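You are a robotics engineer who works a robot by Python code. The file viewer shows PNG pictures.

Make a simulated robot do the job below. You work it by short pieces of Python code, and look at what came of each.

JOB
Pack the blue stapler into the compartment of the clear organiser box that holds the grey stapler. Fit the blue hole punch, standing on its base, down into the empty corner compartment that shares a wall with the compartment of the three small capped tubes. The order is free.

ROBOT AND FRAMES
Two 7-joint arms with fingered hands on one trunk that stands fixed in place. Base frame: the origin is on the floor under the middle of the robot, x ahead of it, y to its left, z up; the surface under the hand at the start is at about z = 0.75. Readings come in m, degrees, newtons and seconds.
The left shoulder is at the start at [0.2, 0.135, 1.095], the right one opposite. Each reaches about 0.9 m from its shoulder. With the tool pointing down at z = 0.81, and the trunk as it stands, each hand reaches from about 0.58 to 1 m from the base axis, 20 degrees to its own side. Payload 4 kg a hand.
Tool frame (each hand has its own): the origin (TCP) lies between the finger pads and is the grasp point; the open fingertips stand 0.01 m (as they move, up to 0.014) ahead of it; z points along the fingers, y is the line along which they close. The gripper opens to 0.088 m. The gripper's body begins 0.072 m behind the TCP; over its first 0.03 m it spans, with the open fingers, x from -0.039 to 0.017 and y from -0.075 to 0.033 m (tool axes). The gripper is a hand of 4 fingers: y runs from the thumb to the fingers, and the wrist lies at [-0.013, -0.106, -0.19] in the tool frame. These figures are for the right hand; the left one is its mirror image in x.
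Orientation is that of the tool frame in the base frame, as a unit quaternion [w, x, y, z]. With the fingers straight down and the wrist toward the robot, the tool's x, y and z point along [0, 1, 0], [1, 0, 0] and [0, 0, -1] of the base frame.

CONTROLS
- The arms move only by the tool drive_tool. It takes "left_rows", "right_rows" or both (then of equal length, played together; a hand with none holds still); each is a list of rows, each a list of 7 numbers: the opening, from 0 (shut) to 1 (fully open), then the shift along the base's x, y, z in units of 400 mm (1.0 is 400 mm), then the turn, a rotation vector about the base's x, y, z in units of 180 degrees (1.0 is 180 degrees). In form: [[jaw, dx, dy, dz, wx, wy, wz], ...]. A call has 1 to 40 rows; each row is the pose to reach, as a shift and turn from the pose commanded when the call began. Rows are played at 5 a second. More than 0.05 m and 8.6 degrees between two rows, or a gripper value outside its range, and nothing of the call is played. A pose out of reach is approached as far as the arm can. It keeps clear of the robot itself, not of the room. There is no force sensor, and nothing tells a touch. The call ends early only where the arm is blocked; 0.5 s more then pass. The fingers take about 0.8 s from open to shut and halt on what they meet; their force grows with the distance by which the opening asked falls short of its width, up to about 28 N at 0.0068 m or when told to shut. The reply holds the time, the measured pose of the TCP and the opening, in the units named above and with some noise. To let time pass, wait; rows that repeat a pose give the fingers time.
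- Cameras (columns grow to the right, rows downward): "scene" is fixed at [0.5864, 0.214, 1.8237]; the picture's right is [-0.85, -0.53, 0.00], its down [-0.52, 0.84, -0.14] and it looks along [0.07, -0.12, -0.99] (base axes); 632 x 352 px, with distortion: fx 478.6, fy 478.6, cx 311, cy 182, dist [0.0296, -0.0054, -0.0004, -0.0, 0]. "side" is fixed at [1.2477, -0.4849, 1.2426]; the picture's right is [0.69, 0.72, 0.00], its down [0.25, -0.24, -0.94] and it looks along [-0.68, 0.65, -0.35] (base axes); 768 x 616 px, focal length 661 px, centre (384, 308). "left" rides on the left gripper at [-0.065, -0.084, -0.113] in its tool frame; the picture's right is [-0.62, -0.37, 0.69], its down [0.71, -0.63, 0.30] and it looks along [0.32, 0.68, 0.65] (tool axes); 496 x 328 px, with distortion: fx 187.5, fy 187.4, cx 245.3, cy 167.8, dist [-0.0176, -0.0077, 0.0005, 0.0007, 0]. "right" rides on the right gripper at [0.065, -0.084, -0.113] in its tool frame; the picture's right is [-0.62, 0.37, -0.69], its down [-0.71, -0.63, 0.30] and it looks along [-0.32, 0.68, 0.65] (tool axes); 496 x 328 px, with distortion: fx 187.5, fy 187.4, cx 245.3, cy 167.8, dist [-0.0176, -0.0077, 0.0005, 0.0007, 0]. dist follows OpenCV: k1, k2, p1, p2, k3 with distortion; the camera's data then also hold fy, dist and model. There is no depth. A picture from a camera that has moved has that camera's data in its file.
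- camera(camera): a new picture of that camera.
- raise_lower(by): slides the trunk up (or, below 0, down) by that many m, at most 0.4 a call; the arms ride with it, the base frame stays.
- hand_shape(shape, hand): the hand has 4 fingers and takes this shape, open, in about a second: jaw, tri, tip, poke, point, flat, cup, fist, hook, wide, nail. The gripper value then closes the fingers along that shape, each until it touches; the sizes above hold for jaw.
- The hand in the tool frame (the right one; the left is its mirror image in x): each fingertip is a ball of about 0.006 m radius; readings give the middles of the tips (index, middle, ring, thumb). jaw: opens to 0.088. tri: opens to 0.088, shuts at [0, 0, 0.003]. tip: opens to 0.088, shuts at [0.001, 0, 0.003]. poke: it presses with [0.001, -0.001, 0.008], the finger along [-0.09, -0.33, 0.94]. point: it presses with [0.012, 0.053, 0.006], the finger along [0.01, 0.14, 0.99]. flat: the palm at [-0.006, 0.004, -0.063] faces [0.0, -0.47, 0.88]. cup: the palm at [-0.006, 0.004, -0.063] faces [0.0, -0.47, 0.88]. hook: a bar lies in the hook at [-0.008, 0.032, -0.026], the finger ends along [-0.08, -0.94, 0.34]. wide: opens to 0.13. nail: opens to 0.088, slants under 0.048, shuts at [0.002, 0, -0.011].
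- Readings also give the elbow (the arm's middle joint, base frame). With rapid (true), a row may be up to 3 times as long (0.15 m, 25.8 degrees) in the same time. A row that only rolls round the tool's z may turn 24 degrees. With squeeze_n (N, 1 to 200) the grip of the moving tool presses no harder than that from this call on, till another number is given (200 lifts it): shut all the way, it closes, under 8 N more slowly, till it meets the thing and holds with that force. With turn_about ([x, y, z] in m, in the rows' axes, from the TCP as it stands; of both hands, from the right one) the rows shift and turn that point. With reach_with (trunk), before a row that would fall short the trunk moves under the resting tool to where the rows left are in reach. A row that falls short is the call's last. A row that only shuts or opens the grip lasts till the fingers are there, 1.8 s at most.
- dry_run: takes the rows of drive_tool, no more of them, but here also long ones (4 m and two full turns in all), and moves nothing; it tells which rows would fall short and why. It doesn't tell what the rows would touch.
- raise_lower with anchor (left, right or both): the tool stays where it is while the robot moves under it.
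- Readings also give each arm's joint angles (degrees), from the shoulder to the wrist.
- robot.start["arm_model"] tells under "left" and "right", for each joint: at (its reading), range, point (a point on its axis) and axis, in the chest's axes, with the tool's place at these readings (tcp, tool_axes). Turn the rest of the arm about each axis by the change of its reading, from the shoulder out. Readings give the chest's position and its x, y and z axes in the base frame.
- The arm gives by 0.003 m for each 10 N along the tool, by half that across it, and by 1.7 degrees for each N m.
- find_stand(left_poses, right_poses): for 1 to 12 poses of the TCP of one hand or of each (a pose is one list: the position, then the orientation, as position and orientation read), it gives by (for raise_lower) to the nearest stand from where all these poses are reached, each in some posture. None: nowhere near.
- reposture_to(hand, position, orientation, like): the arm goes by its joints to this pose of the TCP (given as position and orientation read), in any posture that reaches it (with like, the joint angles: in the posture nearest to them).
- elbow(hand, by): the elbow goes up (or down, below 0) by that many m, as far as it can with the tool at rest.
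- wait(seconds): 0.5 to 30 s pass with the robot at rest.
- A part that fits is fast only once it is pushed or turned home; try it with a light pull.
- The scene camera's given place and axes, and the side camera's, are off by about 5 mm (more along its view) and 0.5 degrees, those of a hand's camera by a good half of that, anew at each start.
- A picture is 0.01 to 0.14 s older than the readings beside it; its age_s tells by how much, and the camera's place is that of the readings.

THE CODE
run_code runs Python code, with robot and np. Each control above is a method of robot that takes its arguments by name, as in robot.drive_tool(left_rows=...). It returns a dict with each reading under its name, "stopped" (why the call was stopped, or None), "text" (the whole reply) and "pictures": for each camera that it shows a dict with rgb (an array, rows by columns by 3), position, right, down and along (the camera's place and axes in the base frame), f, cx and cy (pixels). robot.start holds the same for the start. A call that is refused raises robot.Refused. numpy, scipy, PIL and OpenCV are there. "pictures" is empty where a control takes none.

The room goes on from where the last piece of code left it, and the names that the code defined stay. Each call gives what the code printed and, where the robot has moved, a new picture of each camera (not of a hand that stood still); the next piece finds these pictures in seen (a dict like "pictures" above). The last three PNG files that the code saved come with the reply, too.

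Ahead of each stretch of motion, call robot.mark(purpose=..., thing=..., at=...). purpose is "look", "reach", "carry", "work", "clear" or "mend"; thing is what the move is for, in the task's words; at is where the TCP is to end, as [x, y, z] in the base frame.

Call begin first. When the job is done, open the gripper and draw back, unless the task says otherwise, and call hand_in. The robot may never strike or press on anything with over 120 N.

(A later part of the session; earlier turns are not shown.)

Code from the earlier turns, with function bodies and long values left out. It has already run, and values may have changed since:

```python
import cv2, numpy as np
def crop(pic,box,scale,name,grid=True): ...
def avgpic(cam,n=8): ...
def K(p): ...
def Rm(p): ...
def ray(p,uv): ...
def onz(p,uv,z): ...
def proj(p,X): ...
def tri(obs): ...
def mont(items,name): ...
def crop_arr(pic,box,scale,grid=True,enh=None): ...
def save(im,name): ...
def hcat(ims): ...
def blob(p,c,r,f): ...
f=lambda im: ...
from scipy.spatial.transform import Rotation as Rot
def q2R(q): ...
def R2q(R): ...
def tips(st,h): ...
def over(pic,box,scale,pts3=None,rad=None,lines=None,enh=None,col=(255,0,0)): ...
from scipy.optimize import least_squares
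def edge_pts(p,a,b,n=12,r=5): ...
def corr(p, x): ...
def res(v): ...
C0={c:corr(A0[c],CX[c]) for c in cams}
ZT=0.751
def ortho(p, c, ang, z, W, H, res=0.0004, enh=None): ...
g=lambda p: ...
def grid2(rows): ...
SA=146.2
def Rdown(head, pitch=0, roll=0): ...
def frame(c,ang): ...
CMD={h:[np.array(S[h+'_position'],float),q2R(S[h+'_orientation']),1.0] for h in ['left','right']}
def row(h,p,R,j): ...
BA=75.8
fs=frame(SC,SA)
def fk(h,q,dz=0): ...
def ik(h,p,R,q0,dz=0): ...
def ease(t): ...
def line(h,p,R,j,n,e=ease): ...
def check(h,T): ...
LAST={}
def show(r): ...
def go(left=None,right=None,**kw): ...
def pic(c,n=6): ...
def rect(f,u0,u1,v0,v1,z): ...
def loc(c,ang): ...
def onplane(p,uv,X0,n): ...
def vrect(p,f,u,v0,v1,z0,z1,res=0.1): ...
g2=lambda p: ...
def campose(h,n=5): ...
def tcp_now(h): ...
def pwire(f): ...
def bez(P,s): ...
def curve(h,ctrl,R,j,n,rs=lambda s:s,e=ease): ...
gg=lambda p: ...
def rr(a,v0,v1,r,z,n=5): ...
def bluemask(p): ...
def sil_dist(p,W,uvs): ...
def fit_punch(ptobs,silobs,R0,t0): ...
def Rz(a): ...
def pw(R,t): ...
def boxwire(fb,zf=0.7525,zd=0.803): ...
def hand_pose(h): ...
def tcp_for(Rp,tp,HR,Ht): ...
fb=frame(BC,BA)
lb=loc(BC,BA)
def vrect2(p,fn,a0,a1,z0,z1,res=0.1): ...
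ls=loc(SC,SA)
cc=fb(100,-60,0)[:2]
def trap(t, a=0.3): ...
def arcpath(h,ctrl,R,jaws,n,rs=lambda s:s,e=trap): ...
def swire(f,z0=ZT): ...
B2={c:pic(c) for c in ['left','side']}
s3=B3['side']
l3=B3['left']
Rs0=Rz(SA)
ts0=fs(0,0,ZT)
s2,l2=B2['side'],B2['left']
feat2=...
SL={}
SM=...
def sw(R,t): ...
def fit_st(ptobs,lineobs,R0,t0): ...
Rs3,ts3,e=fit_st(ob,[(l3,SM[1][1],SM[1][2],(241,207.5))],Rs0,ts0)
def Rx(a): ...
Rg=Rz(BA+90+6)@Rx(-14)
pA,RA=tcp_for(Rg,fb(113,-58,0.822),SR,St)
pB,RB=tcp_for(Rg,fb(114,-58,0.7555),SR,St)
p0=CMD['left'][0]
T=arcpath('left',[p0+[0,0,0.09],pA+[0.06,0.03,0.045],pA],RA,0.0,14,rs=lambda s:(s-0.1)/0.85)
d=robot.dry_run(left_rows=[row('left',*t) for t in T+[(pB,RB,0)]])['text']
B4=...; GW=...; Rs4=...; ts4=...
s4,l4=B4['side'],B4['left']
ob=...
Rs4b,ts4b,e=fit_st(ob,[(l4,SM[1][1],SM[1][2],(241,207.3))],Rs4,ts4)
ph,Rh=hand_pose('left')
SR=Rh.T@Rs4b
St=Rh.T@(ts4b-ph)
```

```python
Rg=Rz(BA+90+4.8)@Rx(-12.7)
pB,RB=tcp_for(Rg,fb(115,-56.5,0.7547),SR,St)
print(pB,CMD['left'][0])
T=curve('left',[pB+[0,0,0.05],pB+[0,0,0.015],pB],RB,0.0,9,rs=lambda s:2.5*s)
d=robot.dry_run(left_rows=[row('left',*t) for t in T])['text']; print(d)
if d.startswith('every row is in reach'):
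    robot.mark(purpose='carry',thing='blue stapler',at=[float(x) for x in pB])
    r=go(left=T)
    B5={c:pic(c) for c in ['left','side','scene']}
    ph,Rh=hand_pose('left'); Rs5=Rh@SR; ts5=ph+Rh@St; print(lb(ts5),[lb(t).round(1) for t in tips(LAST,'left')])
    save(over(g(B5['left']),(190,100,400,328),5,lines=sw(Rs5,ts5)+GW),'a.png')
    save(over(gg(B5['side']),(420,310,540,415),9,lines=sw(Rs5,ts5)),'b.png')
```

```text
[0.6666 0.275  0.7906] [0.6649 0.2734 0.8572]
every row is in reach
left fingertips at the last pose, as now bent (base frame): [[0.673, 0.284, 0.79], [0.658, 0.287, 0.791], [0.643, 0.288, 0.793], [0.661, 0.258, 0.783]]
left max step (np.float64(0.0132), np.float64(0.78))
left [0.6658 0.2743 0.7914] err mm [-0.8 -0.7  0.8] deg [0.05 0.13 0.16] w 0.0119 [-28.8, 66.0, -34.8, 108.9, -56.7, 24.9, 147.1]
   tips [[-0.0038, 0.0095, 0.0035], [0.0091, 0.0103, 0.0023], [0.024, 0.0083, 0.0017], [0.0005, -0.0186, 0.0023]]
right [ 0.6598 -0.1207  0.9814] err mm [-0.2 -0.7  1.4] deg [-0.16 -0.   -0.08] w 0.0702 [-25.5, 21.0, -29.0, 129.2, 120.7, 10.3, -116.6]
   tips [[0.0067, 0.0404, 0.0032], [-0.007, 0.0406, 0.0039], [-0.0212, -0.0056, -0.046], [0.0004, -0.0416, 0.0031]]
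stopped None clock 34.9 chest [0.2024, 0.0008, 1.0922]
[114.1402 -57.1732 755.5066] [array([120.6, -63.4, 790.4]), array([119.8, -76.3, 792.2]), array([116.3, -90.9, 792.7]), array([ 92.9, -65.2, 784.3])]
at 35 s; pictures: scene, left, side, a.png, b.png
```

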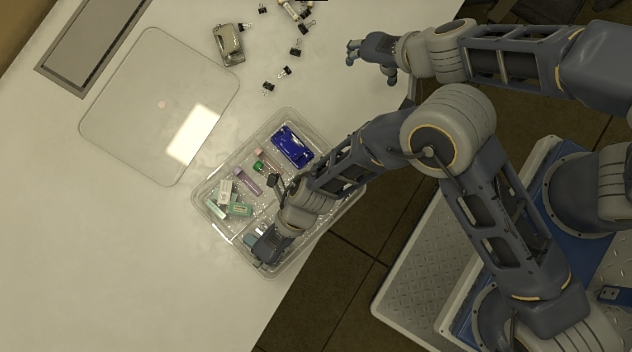

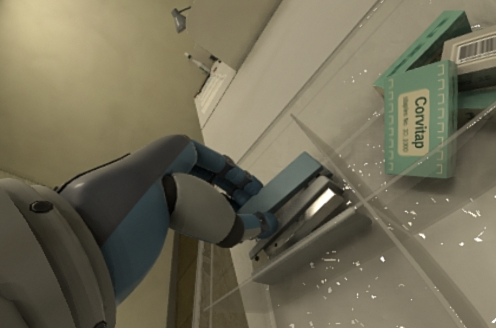

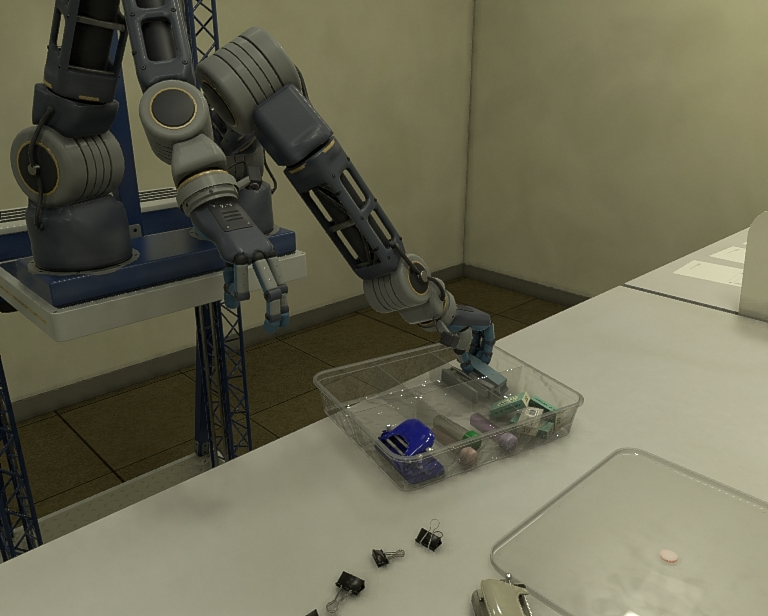

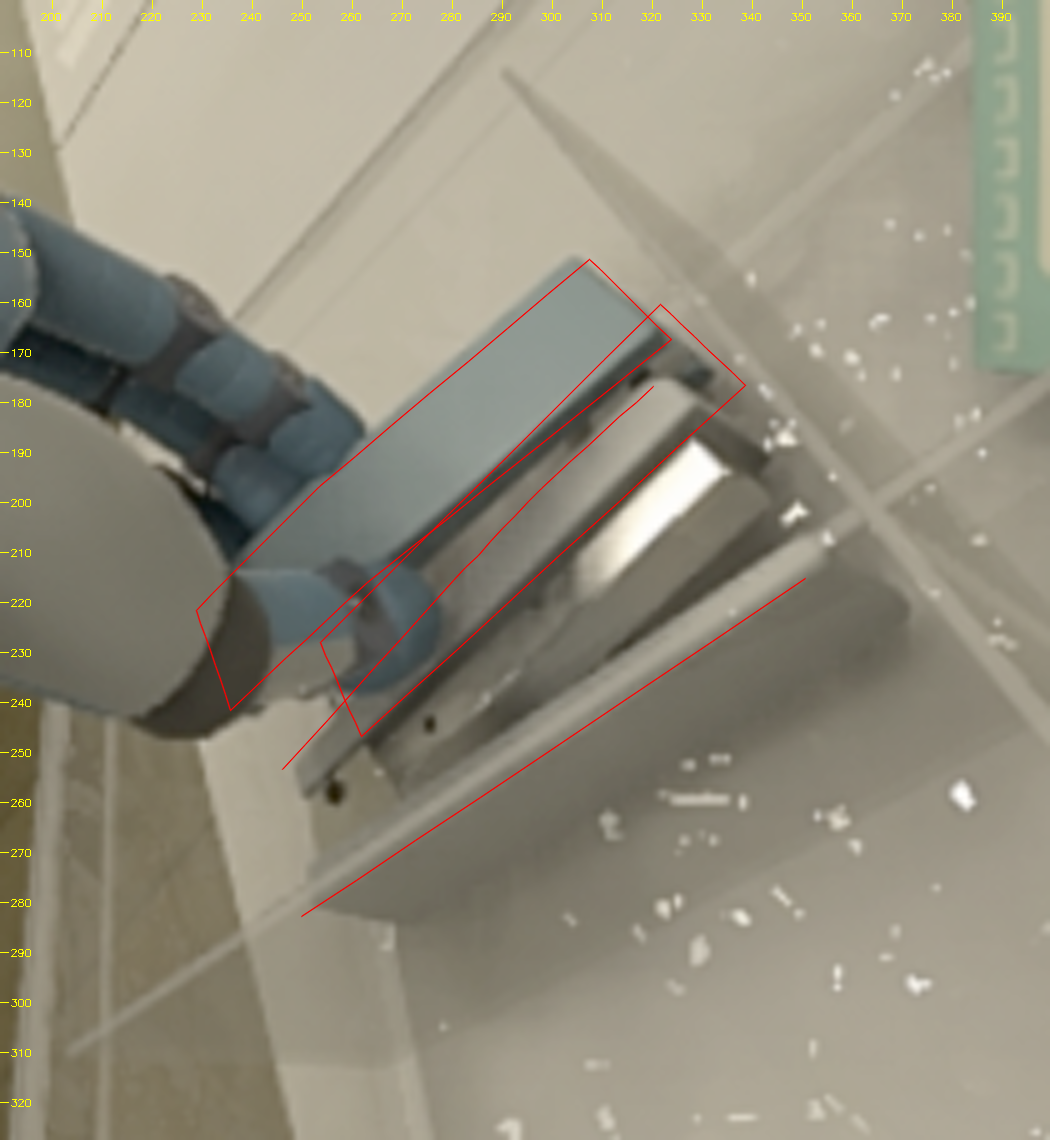

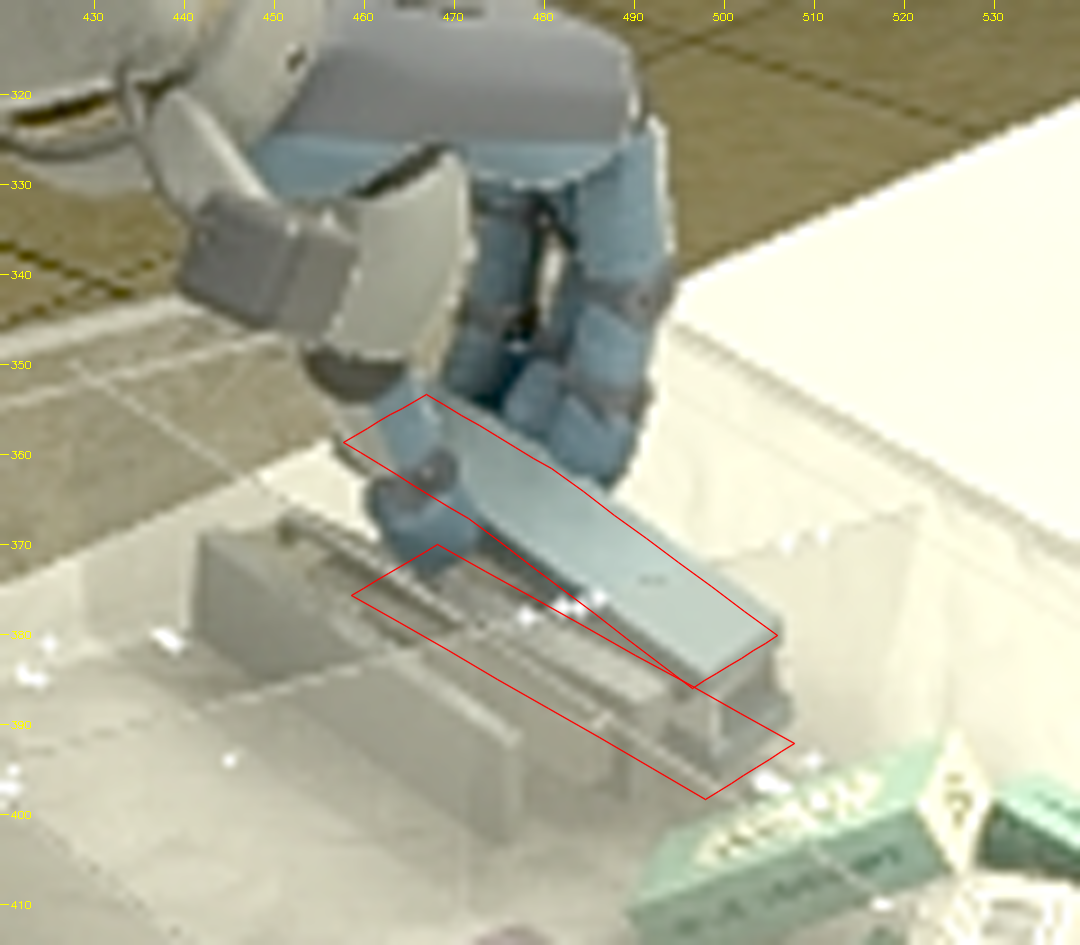

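```python
p0,R0,_=CMD['left']
du=fb(1,0,0)-fb(0,0,0)
pr=p0-2.5*du+[0,0,0.0015]
robot.mark(purpose='clear',thing='blue stapler',at=[0.62,0.36,0.98])
r=go(left=[(p0+(pr-p0)*0.6,R0,0.27),(pr,R0,0.27),(pr,R0,0.27)])
B6={c:pic(c) for c in ['left','side']}
print([lb(t).round(1) for t in tips(LAST,'left')])
save(hcat([crop_arr(g(B6['left']),(190,100,400,328),4),crop_arr(gg(B6['side']),(420,310,540,415),8)]),'a.png')
```

```text
left max step (np.float64(0.0017), np.float64(0.0))
left [0.6647 0.2733 0.7936] err mm [-1.3  0.7  1.5] deg [-0.06  0.15  0.05] w 0.0221 [-29.1, 65.7, -34.8, 109.2, -56.6, 25.0, 147.1]
   tips [[-0.0037, 0.0184, 0.0033], [0.0091, 0.0183, 0.0026], [0.0231, 0.018, 0.001], [0.0008, -0.0215, 0.0033]]
right [ 0.6598 -0.1207  0.9814] err mm [-0.2 -0.7  1.4] deg [-0.16 -0.   -0.08] w 0.0702 [-25.5, 21.0, -29.0, 129.2, 120.7, 10.3, -116.6]
   tips [[0.0067, 0.0404, 0.0032], [-0.007, 0.0406, 0.0039], [-0.0212, -0.0056, -0.046], [0.0004, -0.0416, 0.0031]]
stopped None clock 36.0 chest [0.2024, 0.0008, 1.0922]
[array([127.8, -65.1, 795.1]), array([126.3, -77.8, 796.2]), array([124.3, -91.6, 798.1]), array([ 89.1, -66.2, 784.8])]
at 36 s; pictures: scene, left, side, a.png
```

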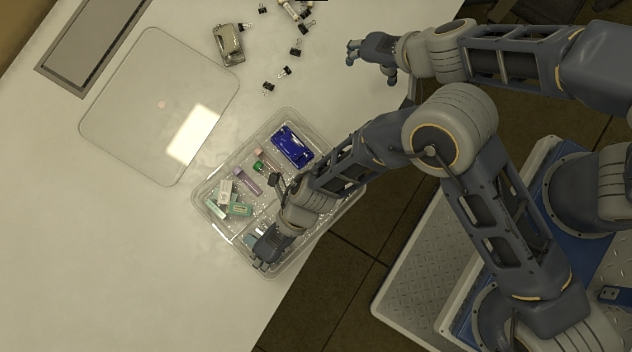

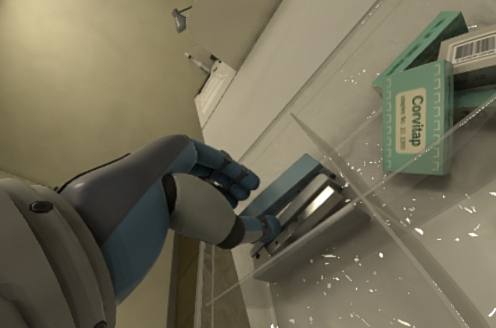

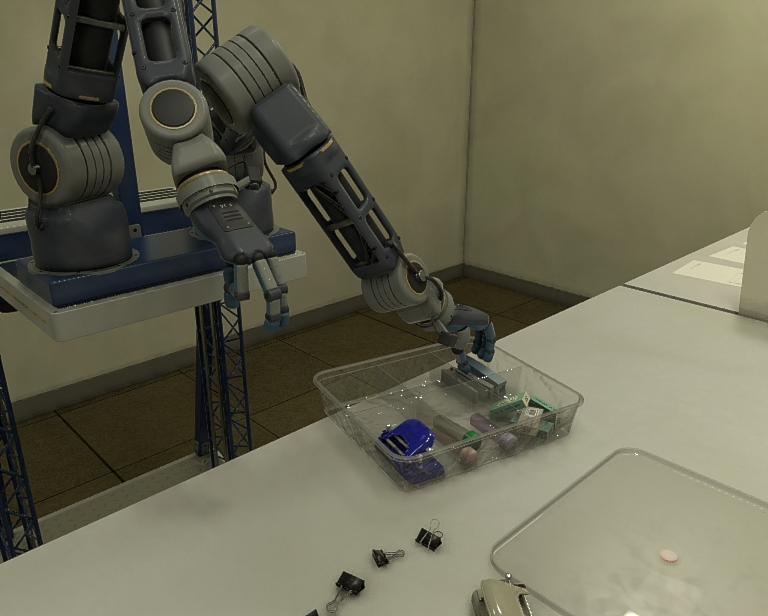

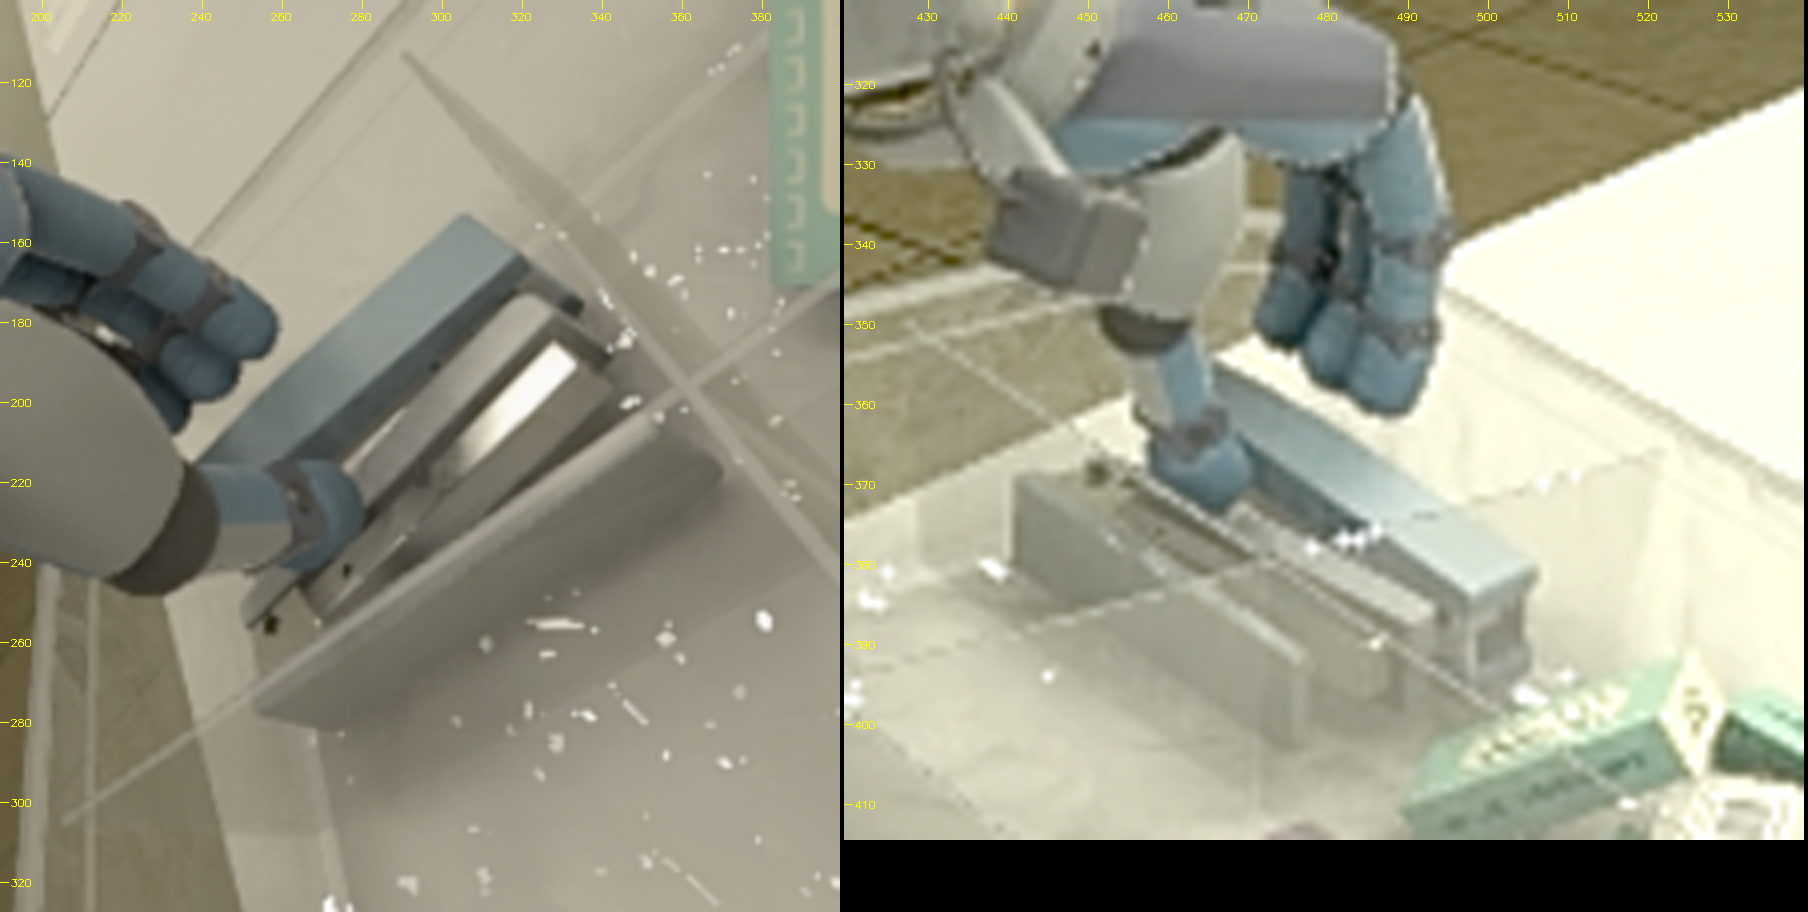

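```python
p0,R0,_=CMD['left']
pe=np.array([0.61,0.41,0.99])
n=12
jw=np.interp(np.arange(n),[4,10],[0.27,1.0])
T=arcpath('left',[p0+[0,-0.004,0.11],p0+[0,0,0.17],pe],Rdown(40),jw,n,rs=lambda s:(s-0.2)/0.8)
print(check('left',T),[(lb(t[0]).round(0).tolist(),round(t[2],2)) for t in T])
d=robot.dry_run(left_rows=[row('left',*t) for t in T])['text']; print(d)
if d.startswith('every row is in reach') and check('left',T)[1]<8.5:
    robot.mark(purpose='clear',thing='blue stapler',at=[float(x) for x in pe])
    r=go(left=T)
    B7={c:pic(c) for c in ['left','side','scene','right']}
    save(hcat([crop_arr(C0['scene'],(180,95,375,290),4),crop_arr(B7['scene'],(180,95,375,290),4)]),'a.png')
    save(crop_arr(g(B7['side']),(305,325,595,500),5),'b.png')
    df=np.abs(B7['scene']['rgb'].astype(float)-C0['scene']['rgb']).mean(2)
    save(cv2.resize(np.clip(df*5,0,255).astype(np.uint8),None,fx=2,fy=2),'c.png')
```

```text
(np.float64(0.0339), np.float64(6.51)) [([109.0, -66.0, 794.0], 0.27), ([108.0, -66.0, 807.0], 0.27), ([108.0, -66.0, 833.0], 0.27), ([109.0, -67.0, 867.0], 0.27), ([114.0, -71.0, 900.0], 0.27), ([126.0, -79.0, 930.0], 0.39), ([146.0, -94.0, 954.0], 0.51), ([170.0, -111.0, 970.0], 0.64), ([196.0, -130.0, 981.0], 0.76), ([216.0, -145.0, 987.0], 0.88), ([226.0, -152.0, 990.0], 1.0), ([228.0, -154.0, 990.0], 1.0)]
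every row is in reach
left fingertips at the last pose, as now bent (base frame): [[0.625, 0.419, 0.987], [0.617, 0.429, 0.988], [0.608, 0.439, 0.99], [0.592, 0.397, 0.988]]
left max step (np.float64(0.0339), np.float64(6.51))
left [0.609  0.4095 0.9917] err mm [-1.  -0.5  1.7] deg [0.05 0.1  0.1 ] w 0.0811 [25.6, 21.5, -10.0, 122.2, -137.5, 0.4, 143.9]
   tips [[-0.0049, 0.0466, 0.0033], [0.0101, 0.0497, 0.0043], [0.0226, 0.05, 0.0], [0.0004, -0.0505, 0.0015]]
right [ 0.6598 -0.1201  0.9813] err mm [-0.2 -0.1  1.3] deg [-0.16 -0.   -0.08] w 0.0702 [-25.9, 21.3, -29.4, 129.2, 121.2, 10.6, -116.9]
   tips [[0.0067, 0.0404, 0.0032], [-0.007, 0.0406, 0.0039], [-0.0212, -0.0056, -0.046], [0.0004, -0.0416, 0.0031]]
stopped None clock 39.0 chest [0.2004, -0.0007, 1.0943]
at 42 s; pictures: scene, left, side, a.png, b.png, c.png
```

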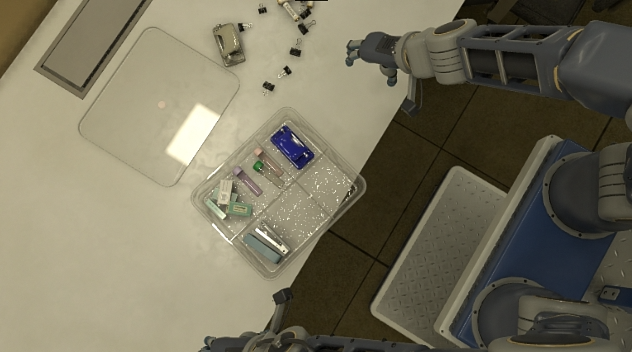

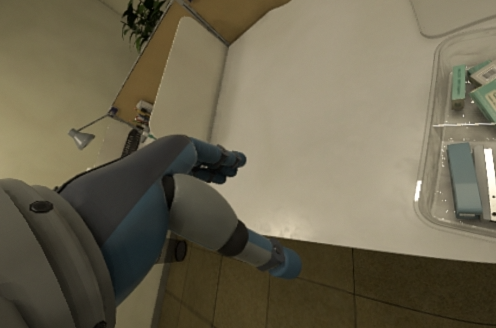

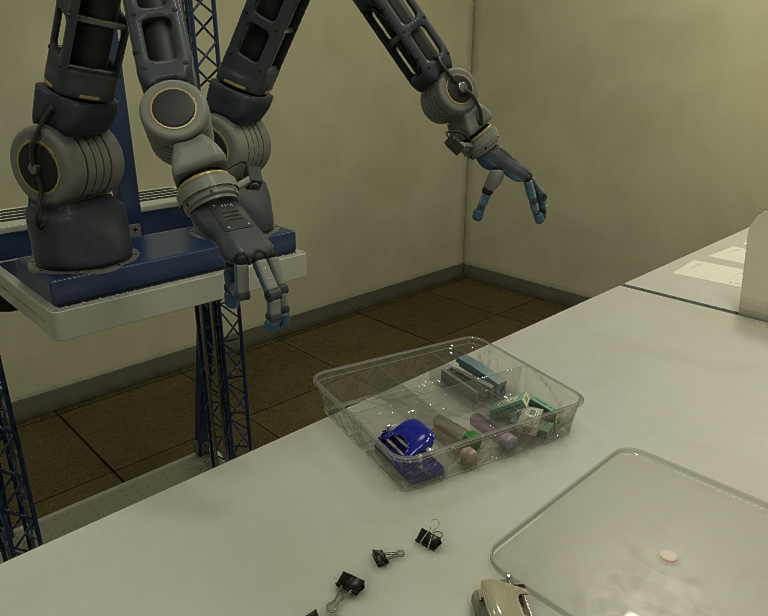

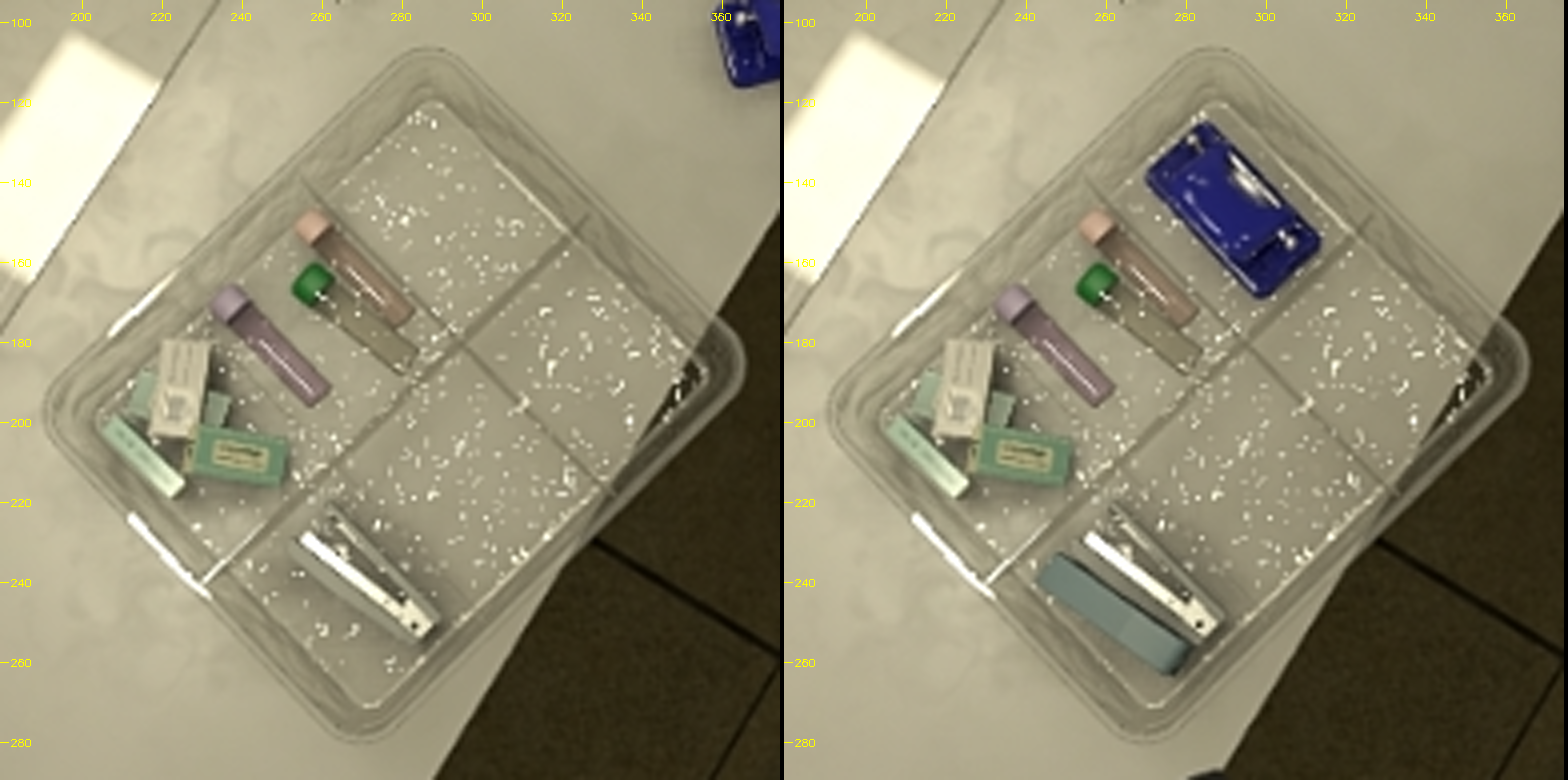

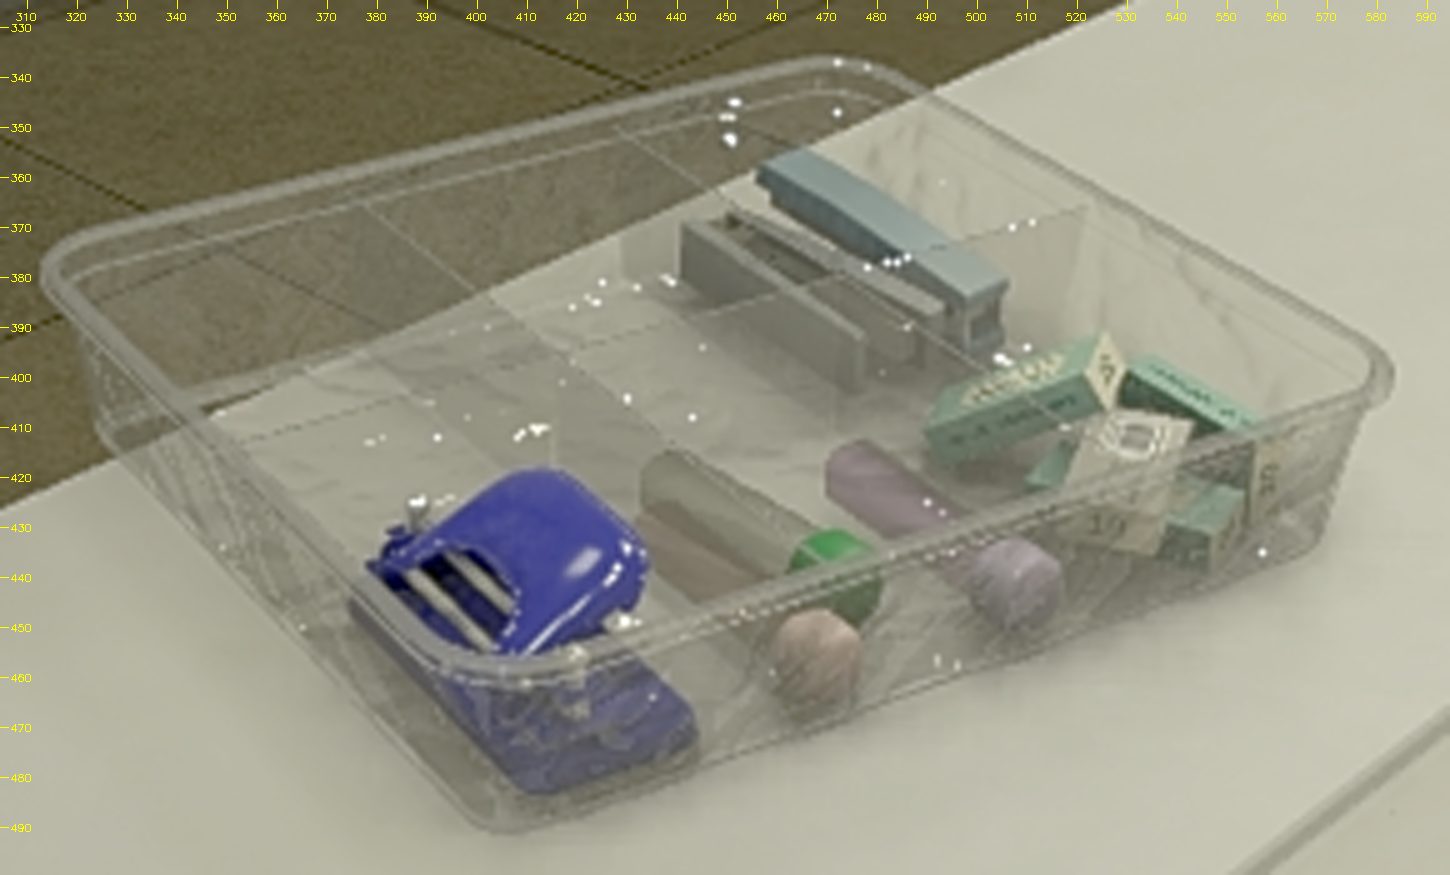

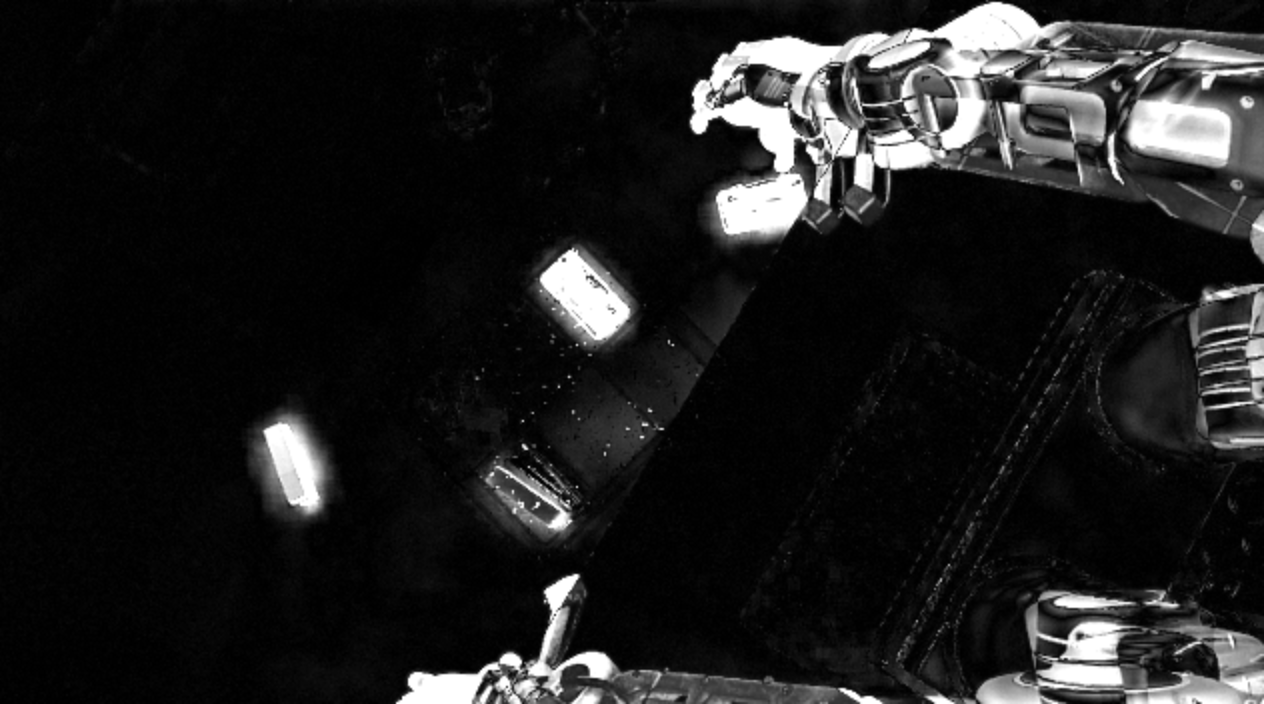

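```python
s7,c7=B7['side'],B7['scene']
for nm,a,b in [('punch pin near',(388,426),(305.2,154.5)),('punch pin far',(420.5,456.5),(282,129.3)),('stapler hinge top',(497,383.5),(248,232.5)),('stapler front top',(456.5,358),(280,256))]:
    X,e=tri([(s7,np.array(a,float)),(c7,np.array(b,float))]); print(nm,lb(X).round(1),e)
fpE=frame(fb(-90,57.5,0)[:2],BA-90+1)
save(hcat([over(g(s7),(355,405,465,500),8,lines=pw(Rz(BA-90+1),fb(-90,57.5,0.7528))),crop_arr(g(B7['right']),(30,70,170,170),7)]),'a.png')
```

```text
punch pin near [-102.6   21.5  784.9] [array([0.7, 0. ]), array([ 0.4, -0.1])]
punch pin far [-103.8   99.9  783.5] [array([-0.8, -0. ]), array([-0.4,  0.1])]
stapler hinge top [107.1 -14.6 778.1] [array([ 0.3, -0. ]), array([ 0.2, -0. ])]
stapler front top [  91.8 -100.   789.1] [array([-0.,  0.]), array([-0.,  0.])]
at 42 s; pictures: a.png
```

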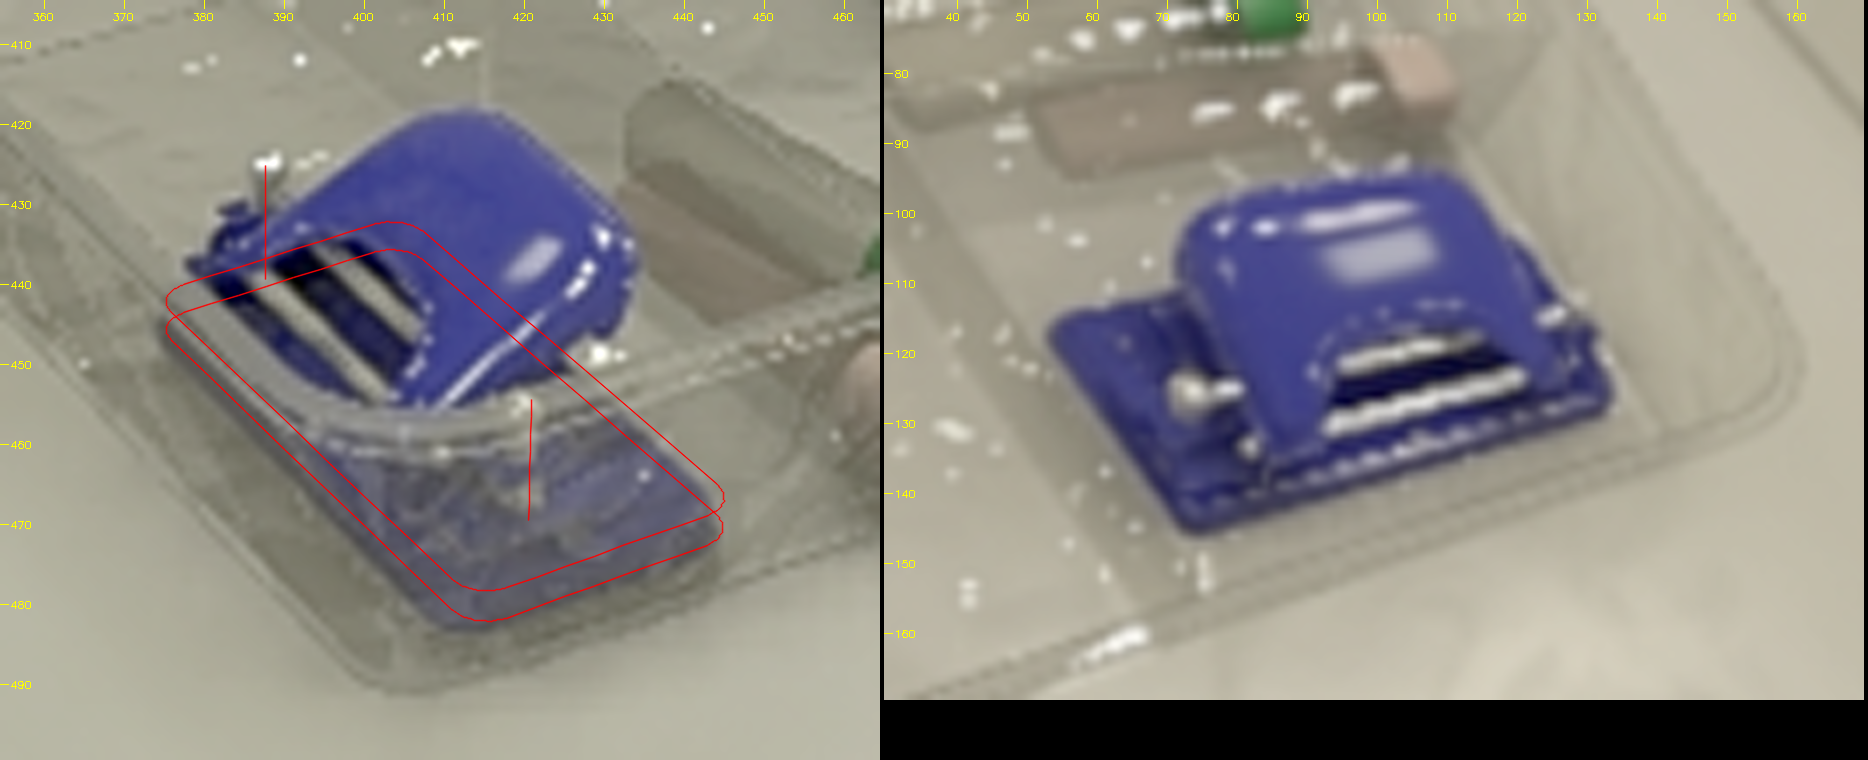

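Request:
hand_in()

```text
Handed in.
```

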